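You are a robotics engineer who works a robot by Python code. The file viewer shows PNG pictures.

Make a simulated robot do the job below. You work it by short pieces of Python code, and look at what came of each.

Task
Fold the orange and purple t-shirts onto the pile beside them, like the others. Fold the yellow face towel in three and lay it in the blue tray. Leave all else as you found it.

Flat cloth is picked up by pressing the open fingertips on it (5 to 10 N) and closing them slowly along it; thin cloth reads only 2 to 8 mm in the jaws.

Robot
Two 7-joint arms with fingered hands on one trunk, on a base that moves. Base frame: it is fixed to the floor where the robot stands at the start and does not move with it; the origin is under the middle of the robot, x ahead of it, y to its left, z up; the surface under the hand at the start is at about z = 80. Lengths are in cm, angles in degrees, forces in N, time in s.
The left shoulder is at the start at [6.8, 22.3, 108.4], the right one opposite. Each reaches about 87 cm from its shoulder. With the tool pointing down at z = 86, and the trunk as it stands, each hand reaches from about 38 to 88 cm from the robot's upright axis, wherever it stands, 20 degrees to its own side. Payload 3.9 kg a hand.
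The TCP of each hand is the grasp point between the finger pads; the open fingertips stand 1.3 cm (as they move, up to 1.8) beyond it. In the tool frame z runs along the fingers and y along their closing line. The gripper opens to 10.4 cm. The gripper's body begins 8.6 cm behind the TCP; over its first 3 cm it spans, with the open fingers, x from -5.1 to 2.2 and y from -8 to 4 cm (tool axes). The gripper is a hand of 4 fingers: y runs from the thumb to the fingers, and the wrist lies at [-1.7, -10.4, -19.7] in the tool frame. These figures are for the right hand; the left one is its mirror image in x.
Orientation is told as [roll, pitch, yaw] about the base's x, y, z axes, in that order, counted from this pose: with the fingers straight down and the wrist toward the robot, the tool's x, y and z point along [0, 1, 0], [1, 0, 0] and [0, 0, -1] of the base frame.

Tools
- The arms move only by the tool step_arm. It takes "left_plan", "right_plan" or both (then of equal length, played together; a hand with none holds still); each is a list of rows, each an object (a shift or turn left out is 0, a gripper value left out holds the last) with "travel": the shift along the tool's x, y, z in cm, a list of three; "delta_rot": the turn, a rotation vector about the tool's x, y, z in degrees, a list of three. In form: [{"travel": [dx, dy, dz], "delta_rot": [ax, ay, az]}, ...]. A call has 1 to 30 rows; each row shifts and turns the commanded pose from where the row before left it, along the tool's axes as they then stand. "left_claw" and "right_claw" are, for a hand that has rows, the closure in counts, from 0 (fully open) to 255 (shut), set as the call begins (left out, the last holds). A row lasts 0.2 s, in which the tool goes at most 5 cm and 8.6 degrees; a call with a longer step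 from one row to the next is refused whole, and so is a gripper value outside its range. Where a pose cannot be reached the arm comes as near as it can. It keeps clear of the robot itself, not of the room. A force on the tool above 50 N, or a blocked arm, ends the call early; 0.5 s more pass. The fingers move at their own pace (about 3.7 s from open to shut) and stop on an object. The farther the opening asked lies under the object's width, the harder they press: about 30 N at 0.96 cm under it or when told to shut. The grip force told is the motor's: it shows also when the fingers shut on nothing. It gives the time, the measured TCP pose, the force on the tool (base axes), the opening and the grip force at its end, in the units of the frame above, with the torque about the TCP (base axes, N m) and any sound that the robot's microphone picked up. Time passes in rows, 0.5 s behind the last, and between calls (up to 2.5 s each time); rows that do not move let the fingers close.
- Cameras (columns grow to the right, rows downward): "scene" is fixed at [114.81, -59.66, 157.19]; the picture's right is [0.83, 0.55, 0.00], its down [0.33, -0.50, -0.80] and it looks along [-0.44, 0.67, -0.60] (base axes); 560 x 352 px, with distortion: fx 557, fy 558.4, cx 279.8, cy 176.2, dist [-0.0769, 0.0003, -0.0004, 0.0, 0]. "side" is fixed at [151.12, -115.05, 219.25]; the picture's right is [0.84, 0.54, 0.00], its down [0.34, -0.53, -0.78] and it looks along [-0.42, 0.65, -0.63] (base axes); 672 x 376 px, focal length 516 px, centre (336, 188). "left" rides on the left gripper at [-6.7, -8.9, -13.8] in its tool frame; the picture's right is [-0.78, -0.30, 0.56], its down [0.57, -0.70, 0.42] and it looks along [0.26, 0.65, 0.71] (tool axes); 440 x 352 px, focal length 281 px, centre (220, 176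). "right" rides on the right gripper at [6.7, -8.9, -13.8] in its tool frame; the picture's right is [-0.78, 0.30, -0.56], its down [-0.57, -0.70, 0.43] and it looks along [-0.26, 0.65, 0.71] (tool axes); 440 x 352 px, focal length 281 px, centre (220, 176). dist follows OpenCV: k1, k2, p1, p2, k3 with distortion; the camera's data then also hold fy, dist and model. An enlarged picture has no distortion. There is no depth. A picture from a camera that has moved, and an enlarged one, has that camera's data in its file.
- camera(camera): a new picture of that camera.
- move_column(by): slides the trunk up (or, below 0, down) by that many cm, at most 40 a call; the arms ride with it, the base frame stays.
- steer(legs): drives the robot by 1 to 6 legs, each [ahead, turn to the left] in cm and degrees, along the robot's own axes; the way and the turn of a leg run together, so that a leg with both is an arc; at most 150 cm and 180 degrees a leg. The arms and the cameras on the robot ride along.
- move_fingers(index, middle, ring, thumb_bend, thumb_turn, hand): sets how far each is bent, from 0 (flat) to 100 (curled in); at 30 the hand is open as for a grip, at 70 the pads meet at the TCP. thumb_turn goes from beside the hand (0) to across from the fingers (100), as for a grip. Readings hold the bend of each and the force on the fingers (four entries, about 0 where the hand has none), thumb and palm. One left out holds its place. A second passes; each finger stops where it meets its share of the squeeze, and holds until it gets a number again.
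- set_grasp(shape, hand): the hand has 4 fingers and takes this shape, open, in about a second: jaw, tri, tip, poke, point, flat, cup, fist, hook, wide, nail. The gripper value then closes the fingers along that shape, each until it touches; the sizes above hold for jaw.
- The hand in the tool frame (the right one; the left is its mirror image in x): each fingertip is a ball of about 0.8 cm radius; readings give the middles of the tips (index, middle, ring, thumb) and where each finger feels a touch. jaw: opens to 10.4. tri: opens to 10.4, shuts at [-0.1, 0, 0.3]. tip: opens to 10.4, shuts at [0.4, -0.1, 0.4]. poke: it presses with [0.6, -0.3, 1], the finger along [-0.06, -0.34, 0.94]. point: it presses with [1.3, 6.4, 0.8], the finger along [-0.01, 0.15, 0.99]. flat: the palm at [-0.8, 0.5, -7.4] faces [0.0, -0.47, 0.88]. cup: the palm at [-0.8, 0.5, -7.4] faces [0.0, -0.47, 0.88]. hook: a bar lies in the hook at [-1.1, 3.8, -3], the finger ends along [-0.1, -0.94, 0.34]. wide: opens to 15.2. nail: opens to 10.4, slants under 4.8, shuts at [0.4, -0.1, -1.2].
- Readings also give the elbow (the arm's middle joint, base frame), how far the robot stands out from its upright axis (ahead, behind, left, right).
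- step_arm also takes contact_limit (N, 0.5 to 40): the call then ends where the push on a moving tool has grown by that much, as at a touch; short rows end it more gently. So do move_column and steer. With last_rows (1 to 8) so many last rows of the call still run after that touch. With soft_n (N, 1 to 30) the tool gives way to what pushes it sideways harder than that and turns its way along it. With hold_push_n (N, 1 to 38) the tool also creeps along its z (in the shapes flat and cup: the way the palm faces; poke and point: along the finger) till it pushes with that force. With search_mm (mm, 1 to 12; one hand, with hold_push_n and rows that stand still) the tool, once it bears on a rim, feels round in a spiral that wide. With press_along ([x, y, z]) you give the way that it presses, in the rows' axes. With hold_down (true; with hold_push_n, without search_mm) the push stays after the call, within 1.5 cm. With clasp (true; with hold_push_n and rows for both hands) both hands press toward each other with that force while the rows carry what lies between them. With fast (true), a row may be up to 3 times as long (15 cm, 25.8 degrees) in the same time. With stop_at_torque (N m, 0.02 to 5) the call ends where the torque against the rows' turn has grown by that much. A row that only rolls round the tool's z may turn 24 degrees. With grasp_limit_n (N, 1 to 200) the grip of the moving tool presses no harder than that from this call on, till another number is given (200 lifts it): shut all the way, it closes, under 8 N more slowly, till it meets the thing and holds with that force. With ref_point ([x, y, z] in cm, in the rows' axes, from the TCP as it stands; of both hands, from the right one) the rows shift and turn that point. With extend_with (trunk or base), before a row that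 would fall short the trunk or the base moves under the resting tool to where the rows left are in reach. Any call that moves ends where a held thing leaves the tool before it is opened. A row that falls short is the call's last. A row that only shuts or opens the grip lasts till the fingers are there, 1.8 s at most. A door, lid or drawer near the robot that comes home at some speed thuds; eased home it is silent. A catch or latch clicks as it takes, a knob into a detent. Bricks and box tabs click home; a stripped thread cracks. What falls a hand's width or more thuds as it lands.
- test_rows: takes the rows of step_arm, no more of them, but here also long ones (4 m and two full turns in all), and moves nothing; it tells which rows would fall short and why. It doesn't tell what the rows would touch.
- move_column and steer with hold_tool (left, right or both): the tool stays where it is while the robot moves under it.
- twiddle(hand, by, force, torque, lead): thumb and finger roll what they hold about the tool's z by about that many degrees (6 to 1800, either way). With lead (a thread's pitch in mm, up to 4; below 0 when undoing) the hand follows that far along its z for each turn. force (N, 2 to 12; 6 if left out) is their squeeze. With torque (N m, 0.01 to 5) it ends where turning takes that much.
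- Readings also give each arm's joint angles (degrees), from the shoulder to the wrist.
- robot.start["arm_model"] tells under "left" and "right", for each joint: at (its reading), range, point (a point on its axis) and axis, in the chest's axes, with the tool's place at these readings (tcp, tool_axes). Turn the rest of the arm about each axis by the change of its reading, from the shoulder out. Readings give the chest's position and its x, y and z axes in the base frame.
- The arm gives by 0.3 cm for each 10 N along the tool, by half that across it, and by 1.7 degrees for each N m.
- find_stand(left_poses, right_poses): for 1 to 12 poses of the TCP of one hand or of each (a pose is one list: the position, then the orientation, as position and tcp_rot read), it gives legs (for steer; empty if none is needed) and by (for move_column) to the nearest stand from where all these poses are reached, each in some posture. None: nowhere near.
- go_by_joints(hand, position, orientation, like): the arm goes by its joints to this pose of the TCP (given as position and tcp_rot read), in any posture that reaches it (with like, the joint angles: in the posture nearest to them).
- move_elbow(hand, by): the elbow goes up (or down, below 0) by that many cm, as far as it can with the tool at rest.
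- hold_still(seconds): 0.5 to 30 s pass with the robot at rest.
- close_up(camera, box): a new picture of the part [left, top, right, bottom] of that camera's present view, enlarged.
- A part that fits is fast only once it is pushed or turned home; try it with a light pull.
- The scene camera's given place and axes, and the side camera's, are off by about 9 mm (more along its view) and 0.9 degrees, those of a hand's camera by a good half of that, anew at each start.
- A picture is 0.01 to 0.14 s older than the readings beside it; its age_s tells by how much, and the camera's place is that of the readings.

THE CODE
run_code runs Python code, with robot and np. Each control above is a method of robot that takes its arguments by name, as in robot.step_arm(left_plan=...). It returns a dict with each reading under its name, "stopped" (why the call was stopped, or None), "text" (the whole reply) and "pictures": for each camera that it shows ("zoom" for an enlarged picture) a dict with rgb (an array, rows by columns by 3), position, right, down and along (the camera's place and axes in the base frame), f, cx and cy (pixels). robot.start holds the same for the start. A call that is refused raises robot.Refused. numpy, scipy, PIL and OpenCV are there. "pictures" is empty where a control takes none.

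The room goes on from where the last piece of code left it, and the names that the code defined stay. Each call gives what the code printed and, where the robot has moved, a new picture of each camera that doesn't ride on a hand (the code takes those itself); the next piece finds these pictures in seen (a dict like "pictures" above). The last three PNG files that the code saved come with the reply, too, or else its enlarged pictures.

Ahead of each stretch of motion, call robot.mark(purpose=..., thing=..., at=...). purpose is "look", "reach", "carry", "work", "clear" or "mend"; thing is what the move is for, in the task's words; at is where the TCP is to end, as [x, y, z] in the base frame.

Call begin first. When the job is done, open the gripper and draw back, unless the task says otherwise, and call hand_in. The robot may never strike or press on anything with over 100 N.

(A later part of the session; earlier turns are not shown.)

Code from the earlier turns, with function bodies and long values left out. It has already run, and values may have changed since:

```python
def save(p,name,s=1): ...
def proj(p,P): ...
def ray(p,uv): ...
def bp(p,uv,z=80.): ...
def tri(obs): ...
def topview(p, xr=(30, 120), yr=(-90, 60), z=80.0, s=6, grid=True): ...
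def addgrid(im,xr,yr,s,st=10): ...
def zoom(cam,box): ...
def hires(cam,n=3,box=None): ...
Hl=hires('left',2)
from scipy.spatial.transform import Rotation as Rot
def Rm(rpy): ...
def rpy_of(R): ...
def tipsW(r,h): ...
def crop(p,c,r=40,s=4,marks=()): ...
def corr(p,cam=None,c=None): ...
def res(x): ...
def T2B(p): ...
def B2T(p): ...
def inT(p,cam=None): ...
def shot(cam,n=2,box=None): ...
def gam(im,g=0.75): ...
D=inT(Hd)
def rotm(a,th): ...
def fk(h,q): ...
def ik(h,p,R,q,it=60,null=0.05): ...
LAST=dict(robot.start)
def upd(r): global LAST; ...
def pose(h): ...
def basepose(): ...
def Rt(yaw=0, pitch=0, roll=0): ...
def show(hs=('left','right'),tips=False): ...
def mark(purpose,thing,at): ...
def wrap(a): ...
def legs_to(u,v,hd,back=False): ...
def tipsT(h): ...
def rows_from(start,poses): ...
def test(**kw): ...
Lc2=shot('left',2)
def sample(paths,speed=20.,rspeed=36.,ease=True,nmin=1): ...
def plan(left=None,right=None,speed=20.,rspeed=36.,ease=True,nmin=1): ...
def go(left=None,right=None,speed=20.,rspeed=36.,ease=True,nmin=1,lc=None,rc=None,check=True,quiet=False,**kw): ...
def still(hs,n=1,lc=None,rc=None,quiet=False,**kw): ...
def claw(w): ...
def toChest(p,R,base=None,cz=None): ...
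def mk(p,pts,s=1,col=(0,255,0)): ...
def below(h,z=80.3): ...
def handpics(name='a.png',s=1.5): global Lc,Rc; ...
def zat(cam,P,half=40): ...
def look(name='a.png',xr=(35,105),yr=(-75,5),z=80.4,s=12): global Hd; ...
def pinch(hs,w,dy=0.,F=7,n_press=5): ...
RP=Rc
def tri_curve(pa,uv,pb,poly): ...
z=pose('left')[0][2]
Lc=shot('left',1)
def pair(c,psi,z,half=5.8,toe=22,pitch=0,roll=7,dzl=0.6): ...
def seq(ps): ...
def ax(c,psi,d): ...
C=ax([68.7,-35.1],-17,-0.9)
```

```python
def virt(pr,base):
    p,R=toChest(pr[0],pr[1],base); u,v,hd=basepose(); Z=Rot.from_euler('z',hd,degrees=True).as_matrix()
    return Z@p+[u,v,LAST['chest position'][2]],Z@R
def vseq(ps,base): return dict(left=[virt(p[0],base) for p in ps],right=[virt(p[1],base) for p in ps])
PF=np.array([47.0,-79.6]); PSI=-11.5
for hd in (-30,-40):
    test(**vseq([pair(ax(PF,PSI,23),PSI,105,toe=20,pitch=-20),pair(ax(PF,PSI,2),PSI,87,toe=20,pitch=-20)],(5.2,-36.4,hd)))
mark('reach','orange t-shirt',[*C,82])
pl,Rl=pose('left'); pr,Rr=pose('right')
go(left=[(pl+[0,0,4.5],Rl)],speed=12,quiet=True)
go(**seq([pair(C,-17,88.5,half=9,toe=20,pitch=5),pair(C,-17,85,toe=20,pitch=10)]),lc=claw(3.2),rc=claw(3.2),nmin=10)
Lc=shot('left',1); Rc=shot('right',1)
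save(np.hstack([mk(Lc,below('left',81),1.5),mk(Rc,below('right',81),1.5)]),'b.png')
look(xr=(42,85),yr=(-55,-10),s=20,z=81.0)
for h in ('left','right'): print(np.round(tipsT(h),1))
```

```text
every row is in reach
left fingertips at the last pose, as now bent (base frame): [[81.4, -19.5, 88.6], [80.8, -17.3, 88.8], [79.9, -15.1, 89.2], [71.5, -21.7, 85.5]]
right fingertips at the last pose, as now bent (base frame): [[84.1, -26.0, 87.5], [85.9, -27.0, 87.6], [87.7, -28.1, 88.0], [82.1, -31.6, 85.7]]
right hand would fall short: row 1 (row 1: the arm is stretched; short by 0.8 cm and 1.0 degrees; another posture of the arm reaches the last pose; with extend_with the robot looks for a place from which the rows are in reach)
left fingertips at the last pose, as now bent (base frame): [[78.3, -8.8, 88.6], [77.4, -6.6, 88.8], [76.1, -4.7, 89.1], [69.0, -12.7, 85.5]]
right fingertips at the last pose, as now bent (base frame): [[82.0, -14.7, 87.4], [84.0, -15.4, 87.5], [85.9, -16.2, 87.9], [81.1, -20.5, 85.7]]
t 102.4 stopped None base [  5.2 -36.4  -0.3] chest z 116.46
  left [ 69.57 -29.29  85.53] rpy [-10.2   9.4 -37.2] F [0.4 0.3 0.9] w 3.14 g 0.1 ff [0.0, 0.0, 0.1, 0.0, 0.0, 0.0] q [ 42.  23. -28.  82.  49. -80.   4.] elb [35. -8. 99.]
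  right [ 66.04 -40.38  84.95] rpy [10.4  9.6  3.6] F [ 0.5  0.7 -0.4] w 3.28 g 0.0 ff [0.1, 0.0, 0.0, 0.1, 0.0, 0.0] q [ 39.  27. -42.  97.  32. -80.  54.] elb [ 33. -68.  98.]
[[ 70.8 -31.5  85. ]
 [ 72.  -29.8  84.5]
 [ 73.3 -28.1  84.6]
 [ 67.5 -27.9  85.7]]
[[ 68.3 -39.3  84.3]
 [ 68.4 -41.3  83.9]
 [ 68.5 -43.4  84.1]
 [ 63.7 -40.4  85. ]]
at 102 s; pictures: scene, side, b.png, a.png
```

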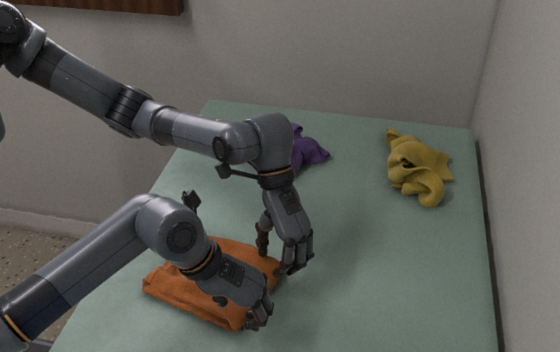

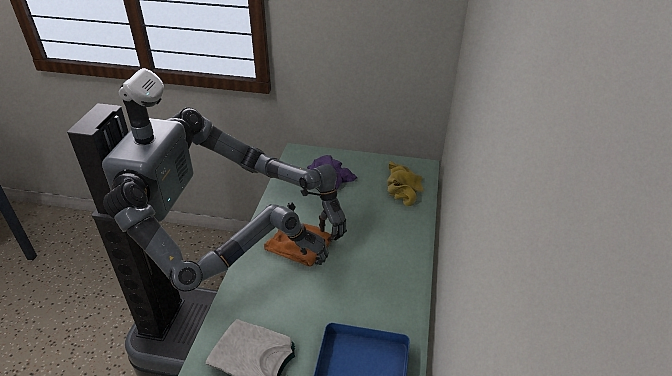

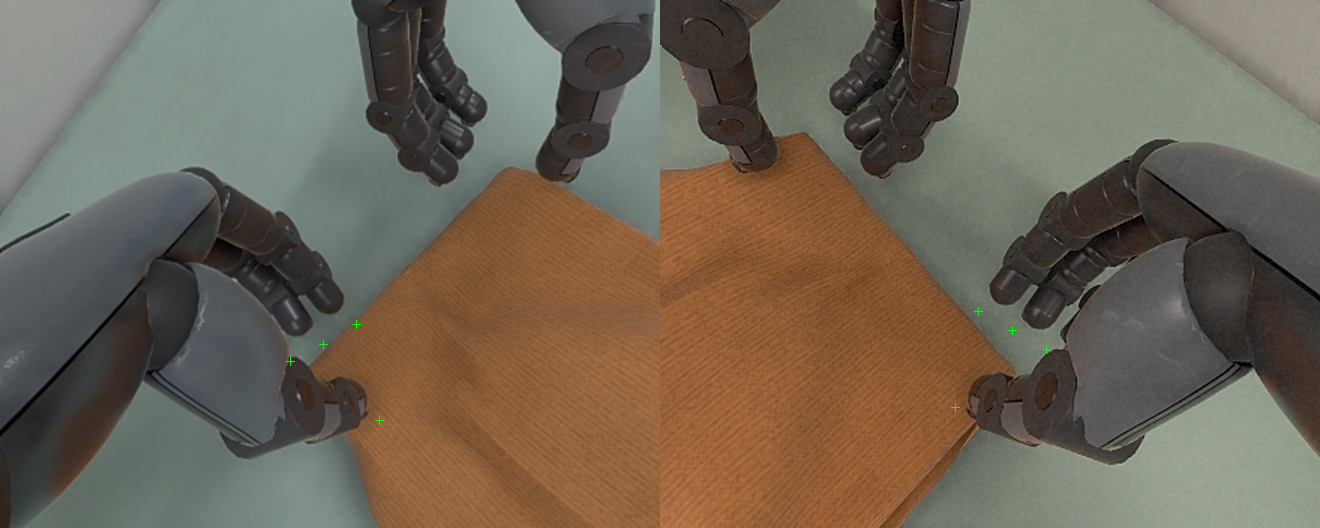

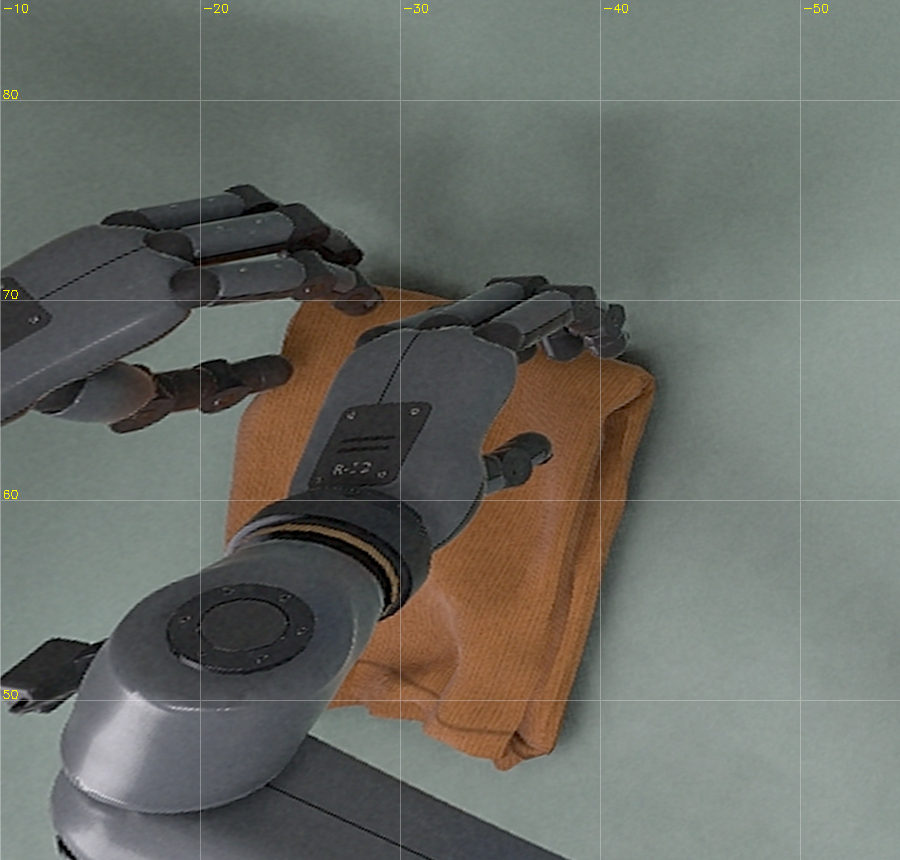

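```python
show()
lat=np.array([-np.sin(np.radians(-17)),np.cos(np.radians(-17))])
C2=ax(C,-17,0.15)+0.2*lat
go(**seq([pair(C2,-17,82.3,half=5.5,toe=20,pitch=10)]),speed=6)
pinch(('left','right'),3.2,dy=-1.4,F=6,n_press=6)
handpics('b.png'); save(gam(zat('side',[62,-34,82],55)['rgb']),'c.png',2)
```

```text
t 102.4 stopped None base [  5.2 -36.4  -0.3] chest z 116.46
  left [ 69.57 -29.29  85.53] rpy [-10.2   9.4 -37.2] F [0.4 0.3 0.9] w 3.14 g 0.1 ff [0.0, 0.0, 0.1, 0.0, 0.0, 0.0] q [ 42.  23. -28.  82.  49. -80.   4.] elb [35. -8. 99.]
  right [ 66.04 -40.38  84.95] rpy [10.4  9.6  3.6] F [ 0.5  0.7 -0.4] w 3.28 g 0.0 ff [0.1, 0.0, 0.0, 0.1, 0.0, 0.0] q [ 39.  27. -42.  97.  32. -80.  54.] elb [ 33. -68.  98.]
t 103.7 stopped None base [  5.2 -36.4  -0.3] chest z 116.46
  left [ 69.69 -29.35  82.89] rpy [-10.7   9.5 -37.2] F [0.5 0.4 1.5] w 3.14 g 0.1 ff [0.1, 0.0, 0.1, 0.0, 0.1, 0.1] q [ 41.  22. -28.  79.  49. -77.   2.] elb [35. -8. 98.]
  right [ 66.32 -39.98  82.31] rpy [10.4  9.4  3.3] F [ 0.6  1.  -0.2] w 3.28 g 0.1 ff [0.0, 0.1, 0.0, 0.0, 0.0, 0.0] q [ 38.  26. -44.  94.  30. -76.  54.] elb [ 33. -68.  97.]
left pressed [ 69.48 -29.42  82.35] [1.  0.6 3. ]
right pressed [ 66.25 -39.84  81.49] [2.2 0.5 5.7]
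t 107.1 stopped None base [  5.2 -36.4  -0.3] chest z 116.43
  left [ 68.28 -28.79  82.44] rpy [-10.7   9.3 -37.3] F [ 1.  -1.2  5.6] w 0.0 g 29.8 ff [0.1, 0.1, 0.0, 0.0, 0.0, 0.0] q [ 38.  23. -28.  83.  48. -77.   3.] elb [34. -7. 97.]
     tips [[-0.66, 0.52, 0.53], [1.09, 0.58, 0.46], [2.9, 0.12, 0.11], [0.13, -1.28, 0.4]] [69.0, 70.0, 71.0, 70.0, 100.0]
  right [ 64.81 -39.69  81.36] rpy [10.6  9.2  3.3] F [1.9 1.8 4.8] w 0.0 g 26.5 ff [0.0, 1.0, 0.0, 0.0, 0.0, 0.0] q [ 35.  26. -45.  96.  28. -76.  56.] elb [ 32. -68.  96.]
     tips [[0.75, 0.64, 0.45], [-1.11, 0.49, 0.44], [-2.94, 0.0, 0.04], [0.11, -1.59, 0.4]] [69.0, 70.0, 72.0, 68.0, 100.0]
at 107 s; pictures: scene, side, b.png, c.png
```

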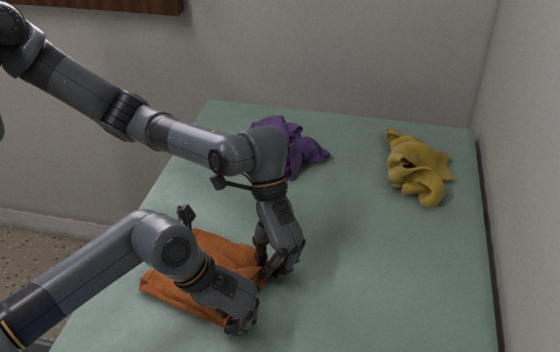

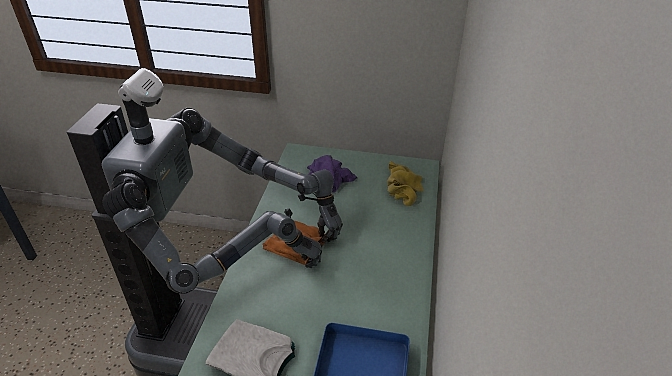

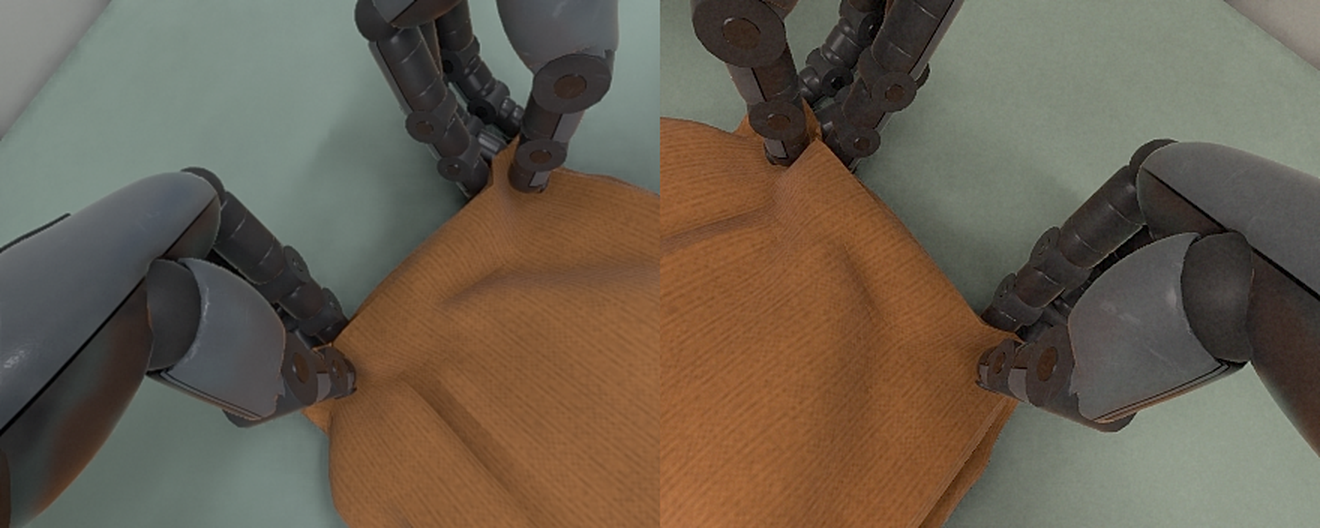

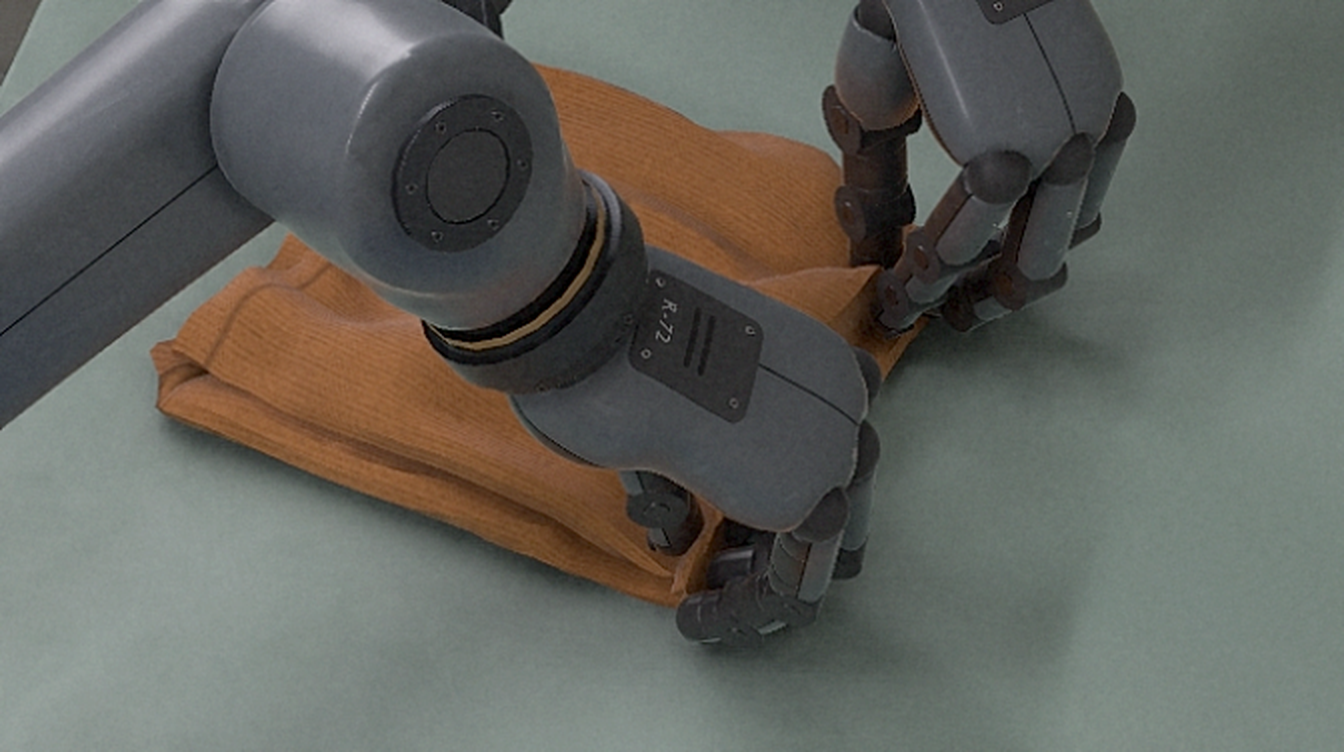

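```python
for uv in [(229,1117),(104,1296),(443,1192),(449,1245)]: print('side',np.round(bp(D,uv,83.1),1))
for uv in [(230,660),(160,240),(233,258),(345,342),(375,396)]: print('right',np.round(bp(RP,uv,83.1),1))
PF=np.array([46.9,-79.2]); PSI=-11.5
HALF=np.linalg.norm(pose('left')[0][:2]-pose('right')[0][:2])/2; print(HALF)
Cn=(pose('left')[0][:2]+pose('right')[0][:2])/2
top=pair(ax(PF,PSI,21.5),PSI,107,half=HALF+.1,toe=20,pitch=-15)
vb=(5.2,-36.4,-30)
end=(virt(top[0],vb),virt(top[1],vb)); print(end[0][0],end[1][0])
mark('carry','orange t-shirt',[*ax(PF,PSI,2),86])
go(**seq([pair(Cn+[-1,0],-17,91,half=HALF,toe=20,pitch=4),pair(Cn+[2,-1.5],-10,103,half=HALF+.1,toe=20,pitch=-6),end]),speed=14)
handpics('b.png'); save(gam(zat('side',[80,-44,97],90)['rgb']),'c.png',2)
```

```text
side [ 48.7 -70.7  83.1]
side [ 45.  -87.6  83.1]
side [ 67.2 -74.2  83.1]
side [ 68.8 -78.7  83.1]
right [ 45.  -87.6  83.1]
right [ 67.1 -74.   83.1]
right [ 68.6 -78.5  83.1]
right [ 66.5 -88.1  83.1]
right [ 63.3 -91.6  83.1]
5.720439231387744
[ 81.27 -40.61 107.6 ] [ 84.91 -51.67 107.  ]
t 111.3 stopped None base [  5.2 -36.4  -0.3] chest z 116.45
  left [ 81.39 -40.48 107.33] rpy [ -1.8 -14.2  -2.3] F [ 0.2 -1.3 -1.5] w 0.0 g 30.1 ff [0.1, 0.0, 0.0, 0.1, 0.0, 0.0] q [ 71.  12. -39.  67.  19. -76.  50.] elb [ 42. -17. 110.]
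  right [ 84.86 -51.62 106.73] rpy [  1.7 -14.   38.8] F [-0.4  1.8 -0.9] w 0.0 g 29.7 ff [0.1, 0.0, 0.0, 0.0, 0.0, 0.1] q [ 69.  32. -24.  58.  67. -66. -17.] elb [ 41. -67. 112.]
at 112 s; pictures: scene, side, b.png, c.png
```

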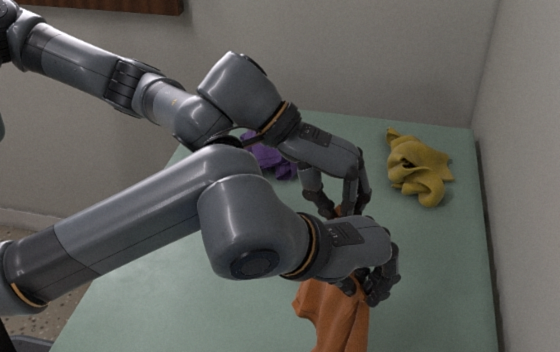

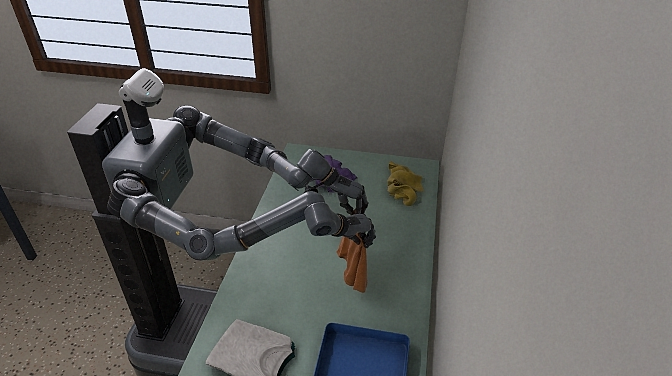

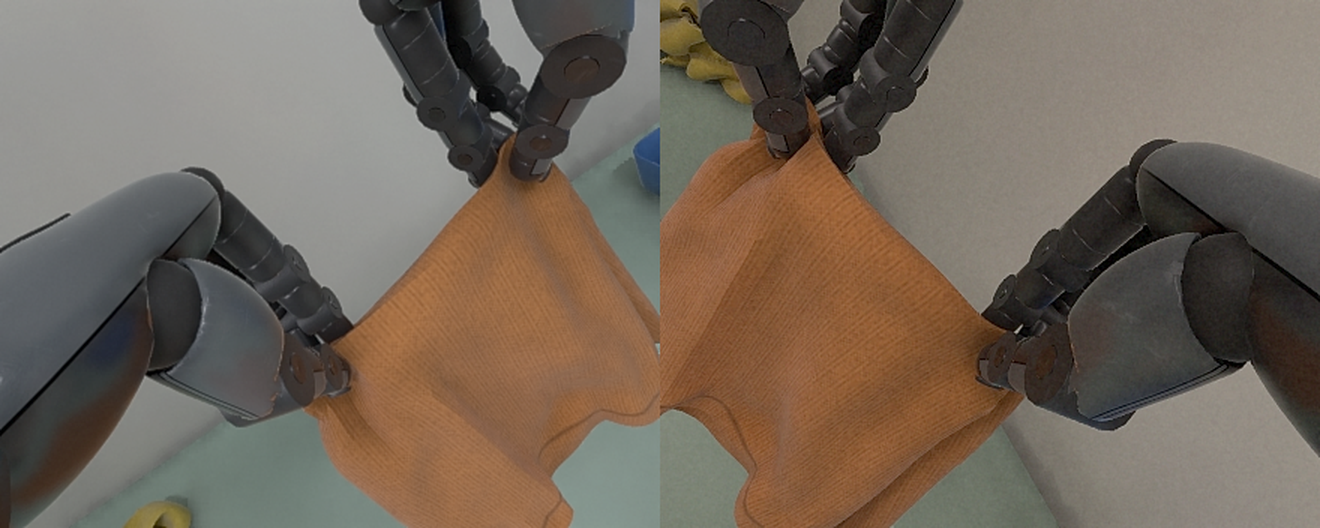

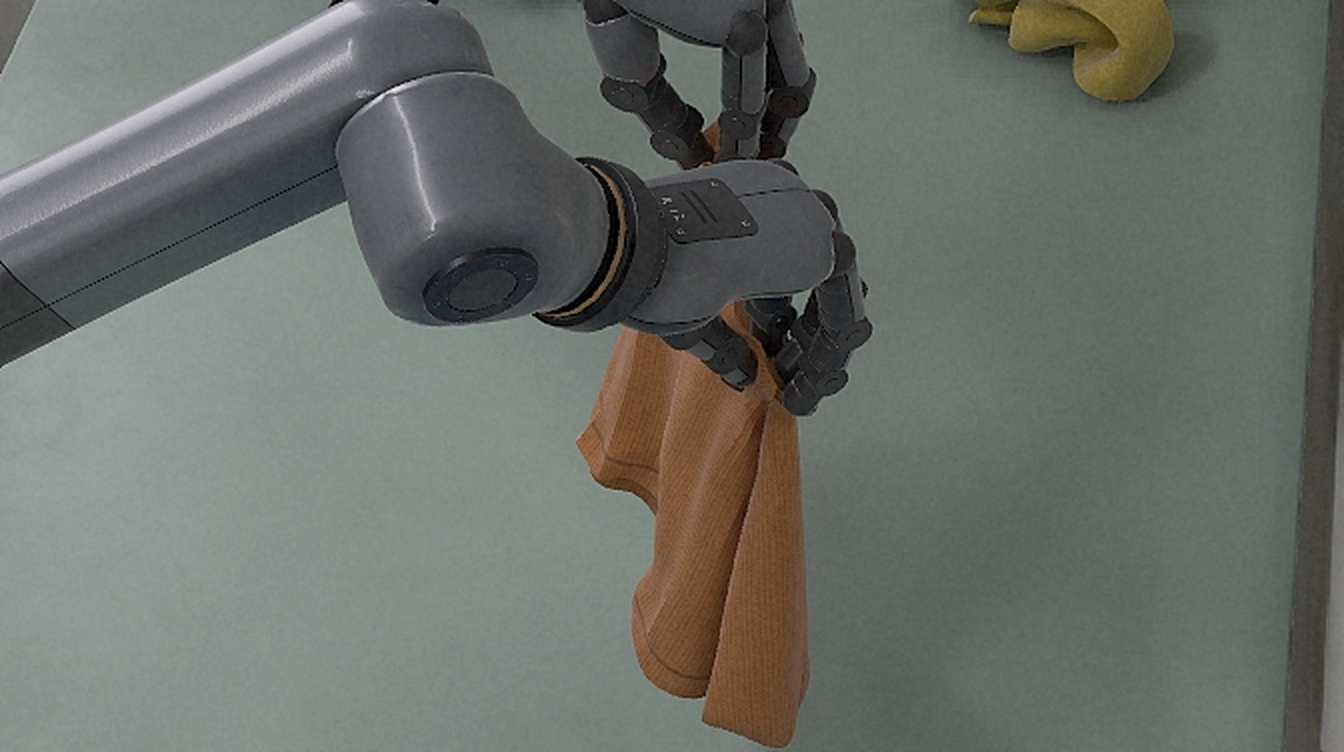

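```python
Lc=shot('left',2); Rc=shot('right',2); Zs=zat('side',[80,-44,97],90)
print('hem left corner',tri([(Zs,np.array((578,440))/2),(shot('scene',1),(292,306))]))
print('hem mid',tri([(Lc,np.array((540,470))/.75),(Rc,np.array((750-660,480))/.75)]))
r=upd(robot.steer(legs=[[0,-29.5]])); show()
Lc=shot('left',1); Rc=shot('right',1); handpics('b.png')
Zs=zat('side',[66,-80,92],90); save(gam(Zs['rgb']),'c.png',2)
```

```text
hem left corner (array([ 75.88, -44.99,  93.08]), [0.06644179817461929, 0.06644179817461436])
hem mid (array([ 90.4 , -42.88,  61.35]), [2.2908289032521787, 2.290828903252181])
t 115.2 stopped None base [  5.1 -36.7 -29.8] chest z 116.46
  left [ 69.54 -77.61 107.37] rpy [ -1.6 -14.  -32. ] F [-0.5 -1.6 -1.3] w 0.0 g 29.9 ff [0.0, 0.1, 0.1, 0.1, 0.1, 0.1] q [ 71.  12. -39.  67.  19. -76.  49.] elb [ 47. -38. 110.]
  right [ 67.08 -89.1  106.65] rpy [  1.6 -14.1   9.1] F [ 1.   1.7 -1. ] w 0.0 g 30.3 ff [0.0, 0.0, 0.0, 0.0, 0.0, 0.1] q [ 69.  32. -24.  58.  67. -66. -17.] elb [ 22. -81. 112.]
at 116 s; pictures: scene, side, b.png, c.png
```

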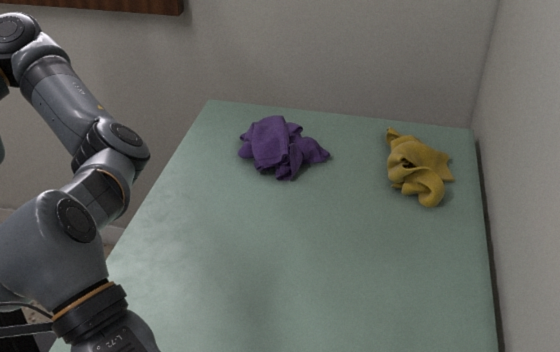

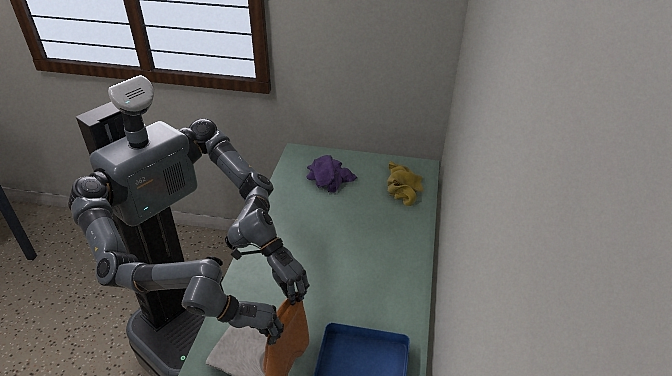

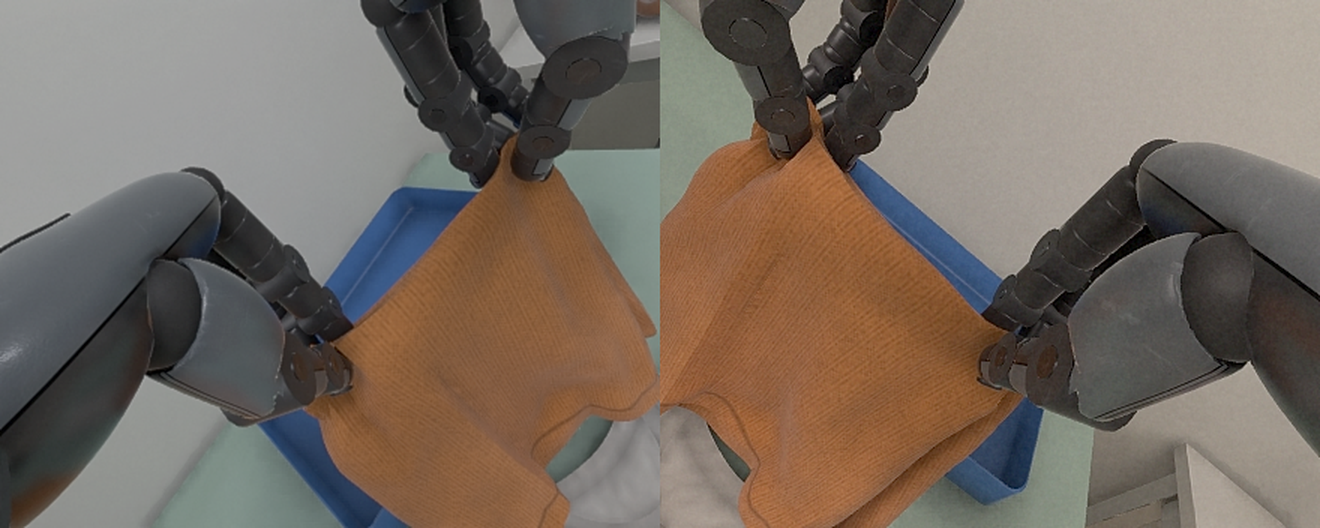

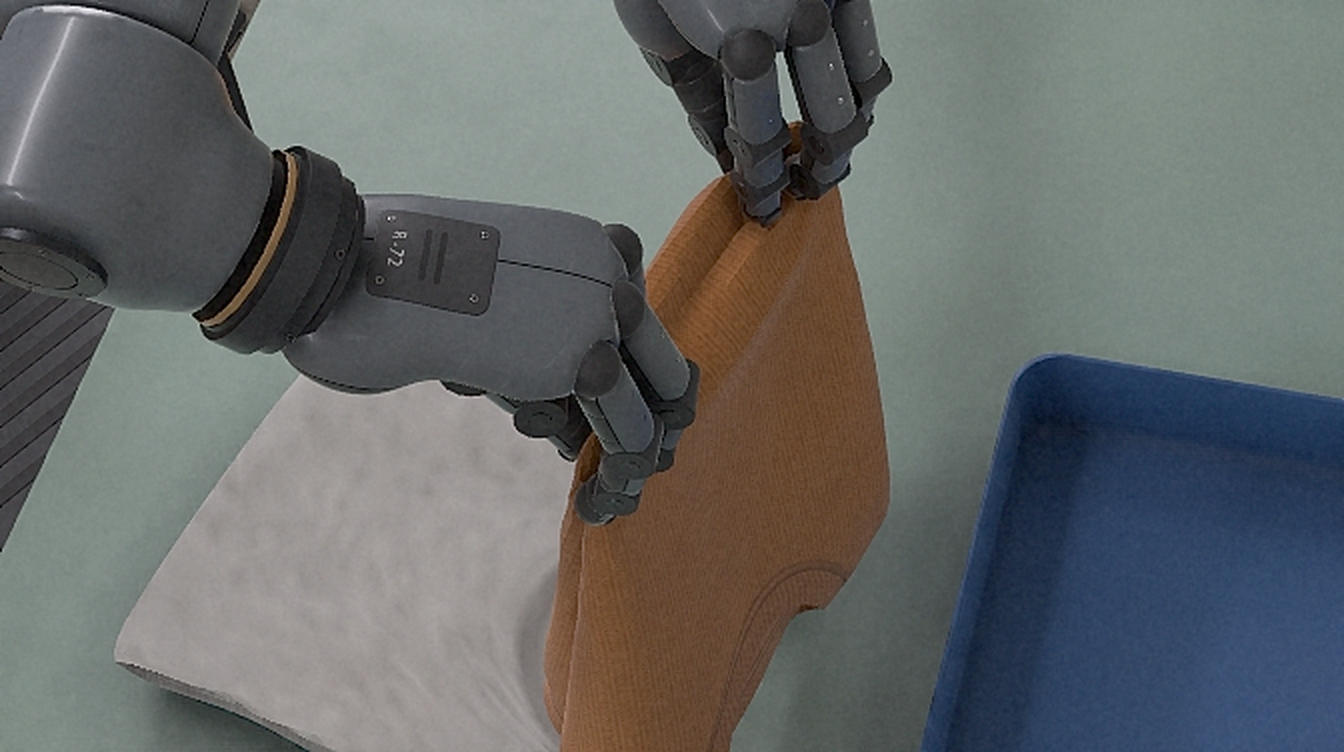

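```python
mark('carry','orange t-shirt',[*ax(PF,PSI,2),86])
def pp(s,z,pitch): return pair(ax(PF,PSI,s),PSI,z,half=HALF+.2,toe=20,pitch=pitch)
go(**seq([pp(25,103.2,-22),pp(19,101.3,-22),pp(12,96.3,-22),pp(6,90.3,-22),pp(2.4,86.4,-22)]),speed=11)
handpics('b.png'); Zs=zat('side',[57,-80,85],70); save(gam(Zs['rgb']),'c.png',2)
```

```text
t 120.3 stopped None base [  5.1 -36.7 -29.8] chest z 116.43
  left [ 50.42 -73.9   87.08] rpy [  0.8 -20.9 -32.9] F [ 0.3 -2.3  0.7] w 0.0 g 29.4 ff [0.0, 0.0, 0.0, 0.1, 0.0, 0.1] q [ 38.  11. -63.  94. -16. -79.  73.] elb [ 40. -30.  95.]
  right [ 48.1  -85.42  86.43] rpy [ -1.  -20.7   9.9] F [ 1.4  2.1 -0.4] w 0.0 g 29.2 ff [0.1, 0.0, 0.0, 0.0, 0.1, 0.1] q [ 12.  43. -15. 109.  59. -48. -16.] elb [ -2. -80.  96.]
at 120 s; pictures: scene, side, b.png, c.png
```

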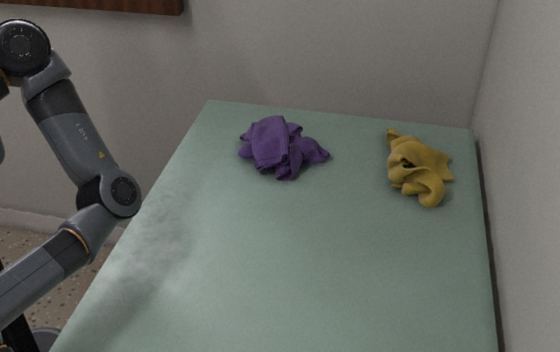

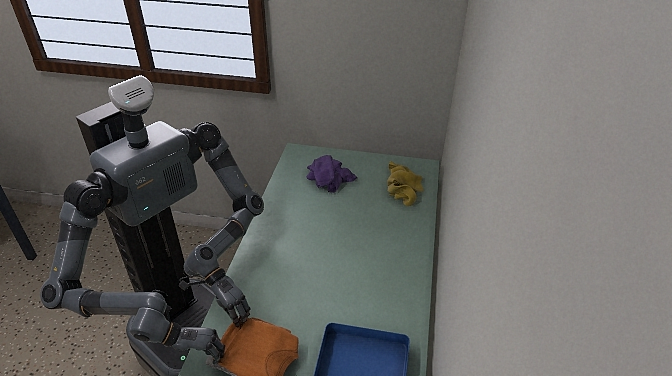

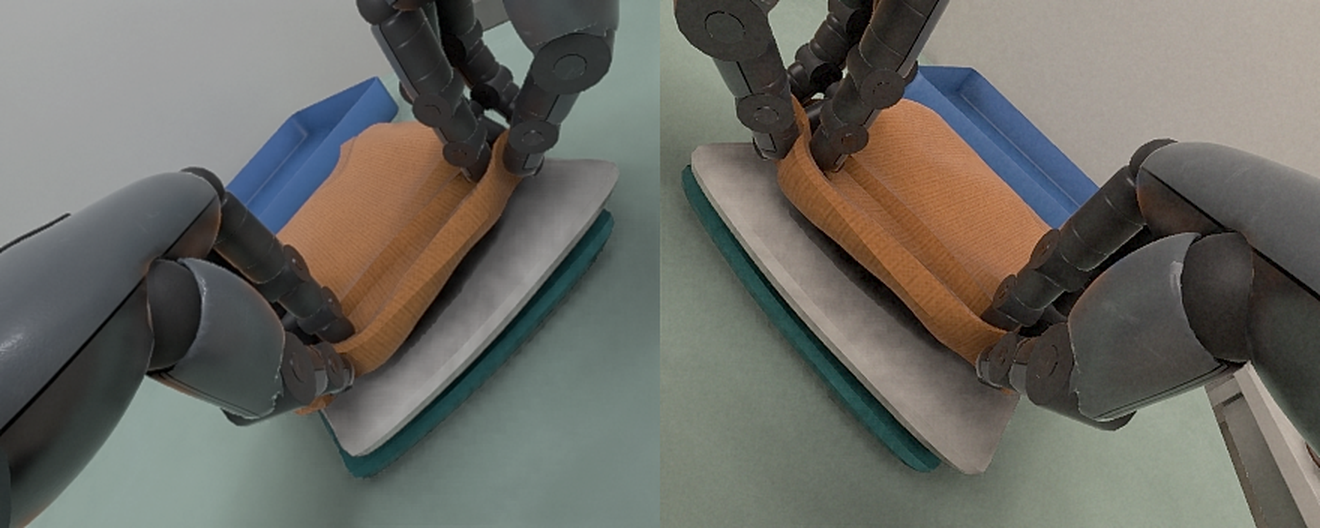

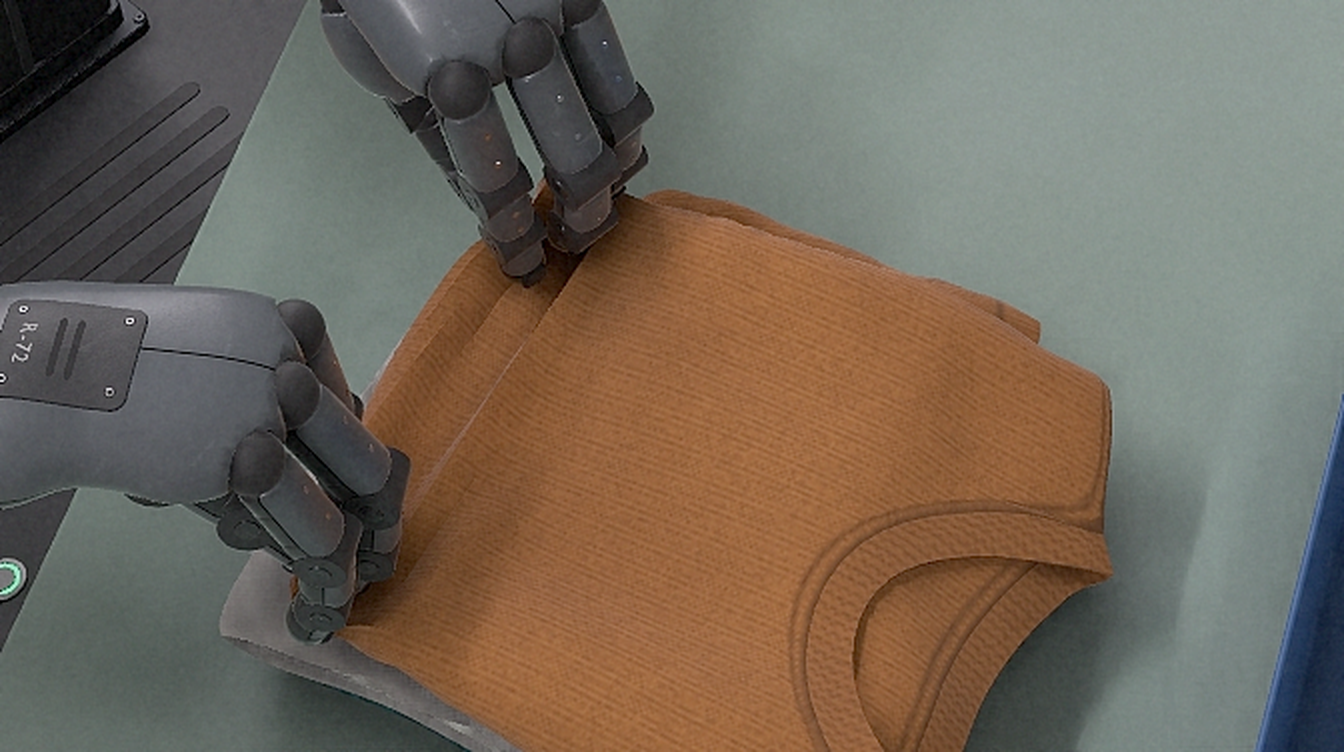

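```python
def pile_xy(P):
    a=np.radians(PSI); d=np.array(P[:2])-PF
    return np.round([d@[np.cos(a),np.sin(a)],d@[-np.sin(a),np.cos(a)]],1)
print('grey',[pile_xy(p) for p in [(48.7,-70.7),(45,-87.6),(67.2,-74.1),(68.7,-78.6),(66.5,-88.1),(63.3,-91.6)]])
for z in (84,85,86):
    print(z,[pile_xy(bp(Zs,np.array(uv)/2,z)) for uv in [(1112,575),(1110,390),(1040,325),(670,190),(520,750),(345,630),(222,630)]])
```

```text
grey [array([0.1, 8.7]), array([-0.2, -8.6]), array([18.9,  9. ]), array([21.2,  4.9]), array([21. , -4.8]), array([18.5, -8.9])]
84 [array([24.3,  3.2]), array([21.4,  9.2]), array([18.2, 10.5]), array([ 4.6, 10.6]), array([10.5, -8.9]), array([ 3.5, -7.5]), array([ 0.1, -8.9])]
85 [array([24.6,  2.6]), array([21.7,  8.6]), array([18.6,  9.9]), array([5.1, 9.9]), array([10.9, -9.4]), array([ 4. , -7.9]), array([ 0.5, -9.4])]
86 [array([24.9,  2.1]), array([22. ,  7.9]), array([18.9,  9.3]), array([5.5, 9.3]), array([11.3, -9.8]), array([ 4.4, -8.4]), array([ 1. , -9.8])]
at 120 s; pictures: none, as the robot has not moved
```

```python
go(**seq([pp(0.3,86.0,-24)]),speed=5,quiet=True)
mark('clear','orange t-shirt',[*ax(PF,PSI,-3),93])
go(**seq([pair(ax(PF,PSI,0),PSI,86.1,half=HALF+.3,toe=20,pitch=-14)]),nmin=4,ease=False,lc=claw(2.8),rc=claw(2.8),quiet=True)
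go(**seq([pair(ax(PF,PSI,-3),PSI,86.6,half=HALF+.6,toe=20,pitch=-6),pair(ax(PF,PSI,-3.5),PSI,95,half=HALF+4,toe=16,pitch=0)]),speed=10)
handpics('b.png'); Zs=zat('side',[57,-80,85],70); save(gam(Zs['rgb']),'c.png',2)
```

```text
t 126.4 stopped None base [  5.1 -36.7 -29.8] chest z 116.52
  left [ 45.47 -68.93  95.68] rpy [ -6.7   0.2 -27.6] F [0.4 0.2 0.2] w 2.85 g 0.1 ff [0.0, 0.0, 0.0, 0.0, 0.0, 0.0] q [  43.   12.  -51.  112.   11. -105.   72.] elb [ 42. -31.  97.]
  right [ 41.53 -88.09  95.07] rpy [6.8 0.  4.4] F [ 0.6  0.2 -0.3] w 2.98 g 0.1 ff [0.0, 0.1, 0.0, 0.0, 0.0, 0.0] q [ 21.  56.  -8. 112.  72. -77.   1.] elb [ -1. -85. 103.]
at 126 s; pictures: scene, side, b.png, c.png
```

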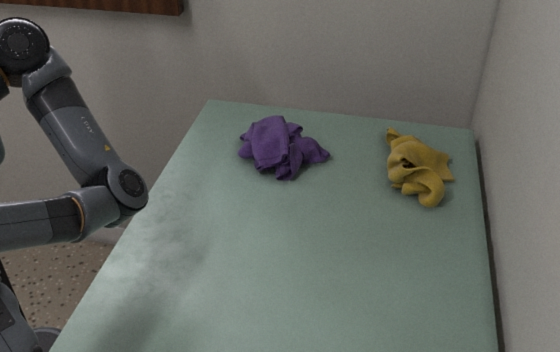

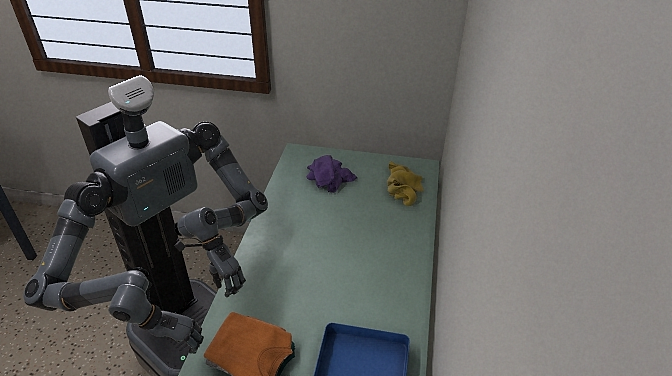

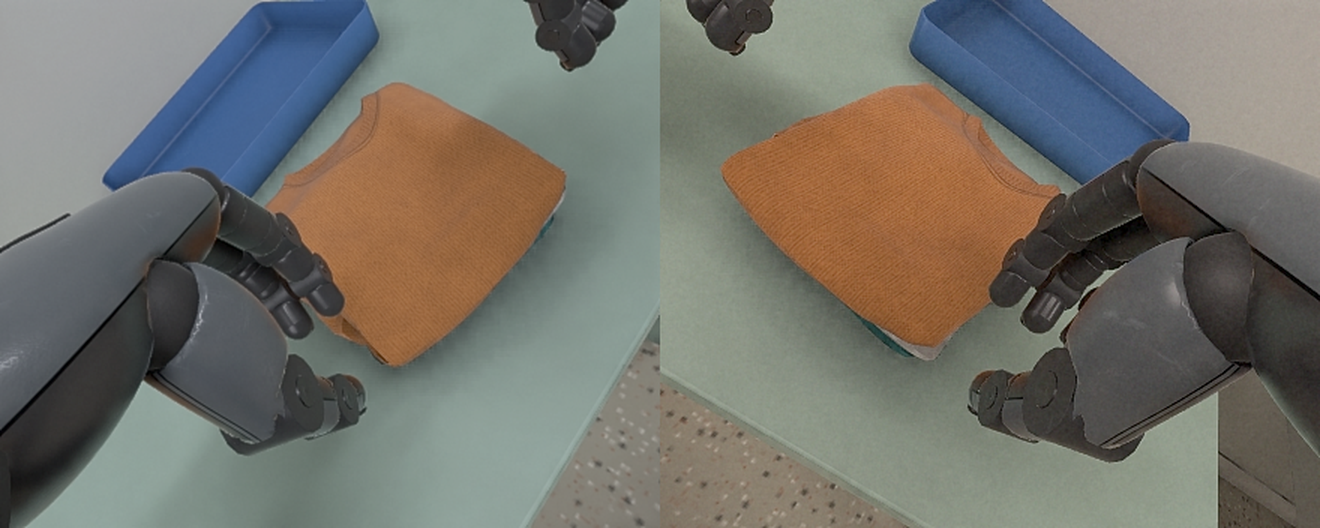

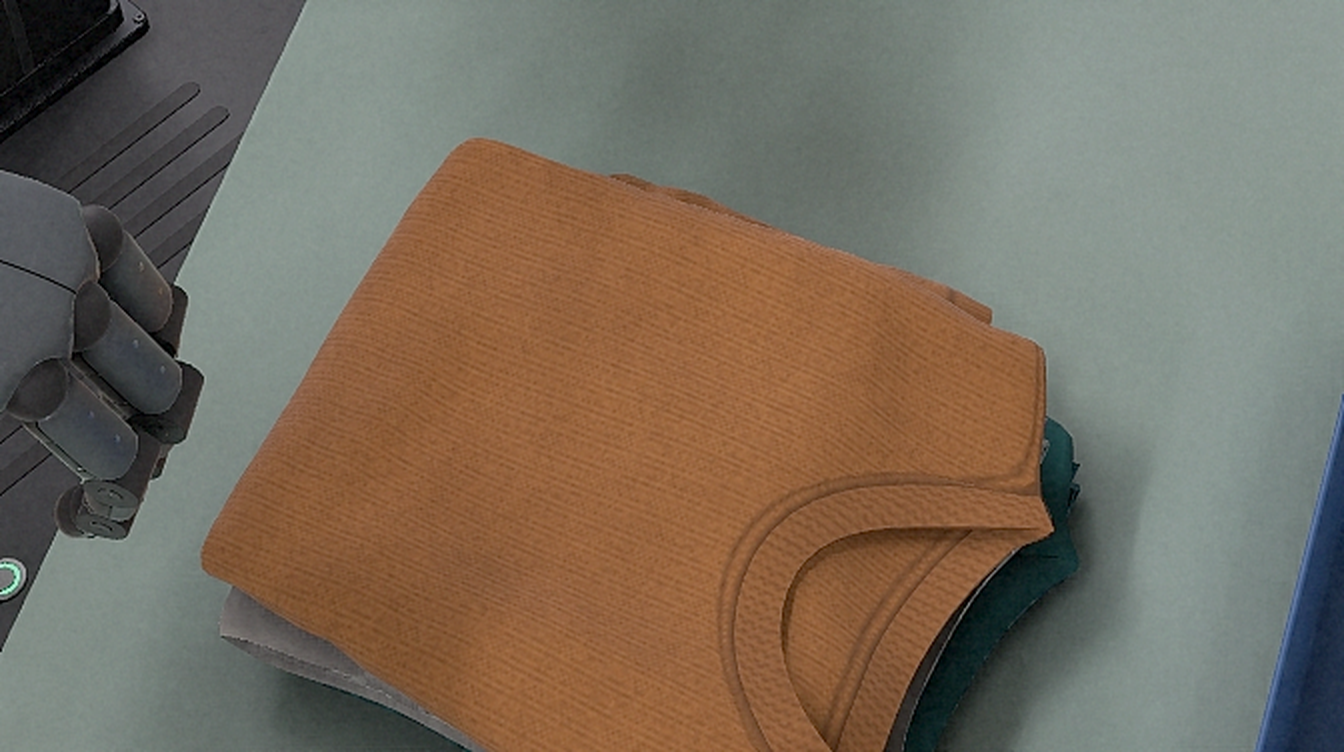

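```python
for nm,uvs,uvl,uvr in [('nearL',(475,140),(393,366),(724-660,165)),('nearR',(203,560),(565,175),(935-660,345)),('collarL',(1053,530),(283,185),(972-660,116))]:
    X,e=tri([(Zs,np.array(uvs)/2),(Lc,np.array(uvl)/1.5),(Rc,np.array(uvr)/1.5)]); print(nm,np.round(X,1),pile_xy(X),np.round(e,2))
Zp=zat('scene',[62,11,83],62); save(gam(Zp['rgb'],.55),'a.png',2.4)
Zq=zat('side',[62,11,83],40); save(gam(Zq['rgb'],.55),'b.png',2)
save(np.hstack([gam(Hl['rgb'][60:460,500:880],.55),gam(Lc2['rgb'][170:570,290:670],.55)]),'c.png',1.8)
```

```text
nearL [ 47.2 -70.4  85.9] [-1.5  8.7] [0.06 0.35 0.38]
nearR [ 44.8 -86.8  86.1] [-0.6 -7.9] [0.29 0.6  0.35]
collarL [ 69.3 -79.2  84. ] [21.9  4.5] [0.54 0.66 0.42]
at 126 s; pictures: a.png, b.png, c.png
```

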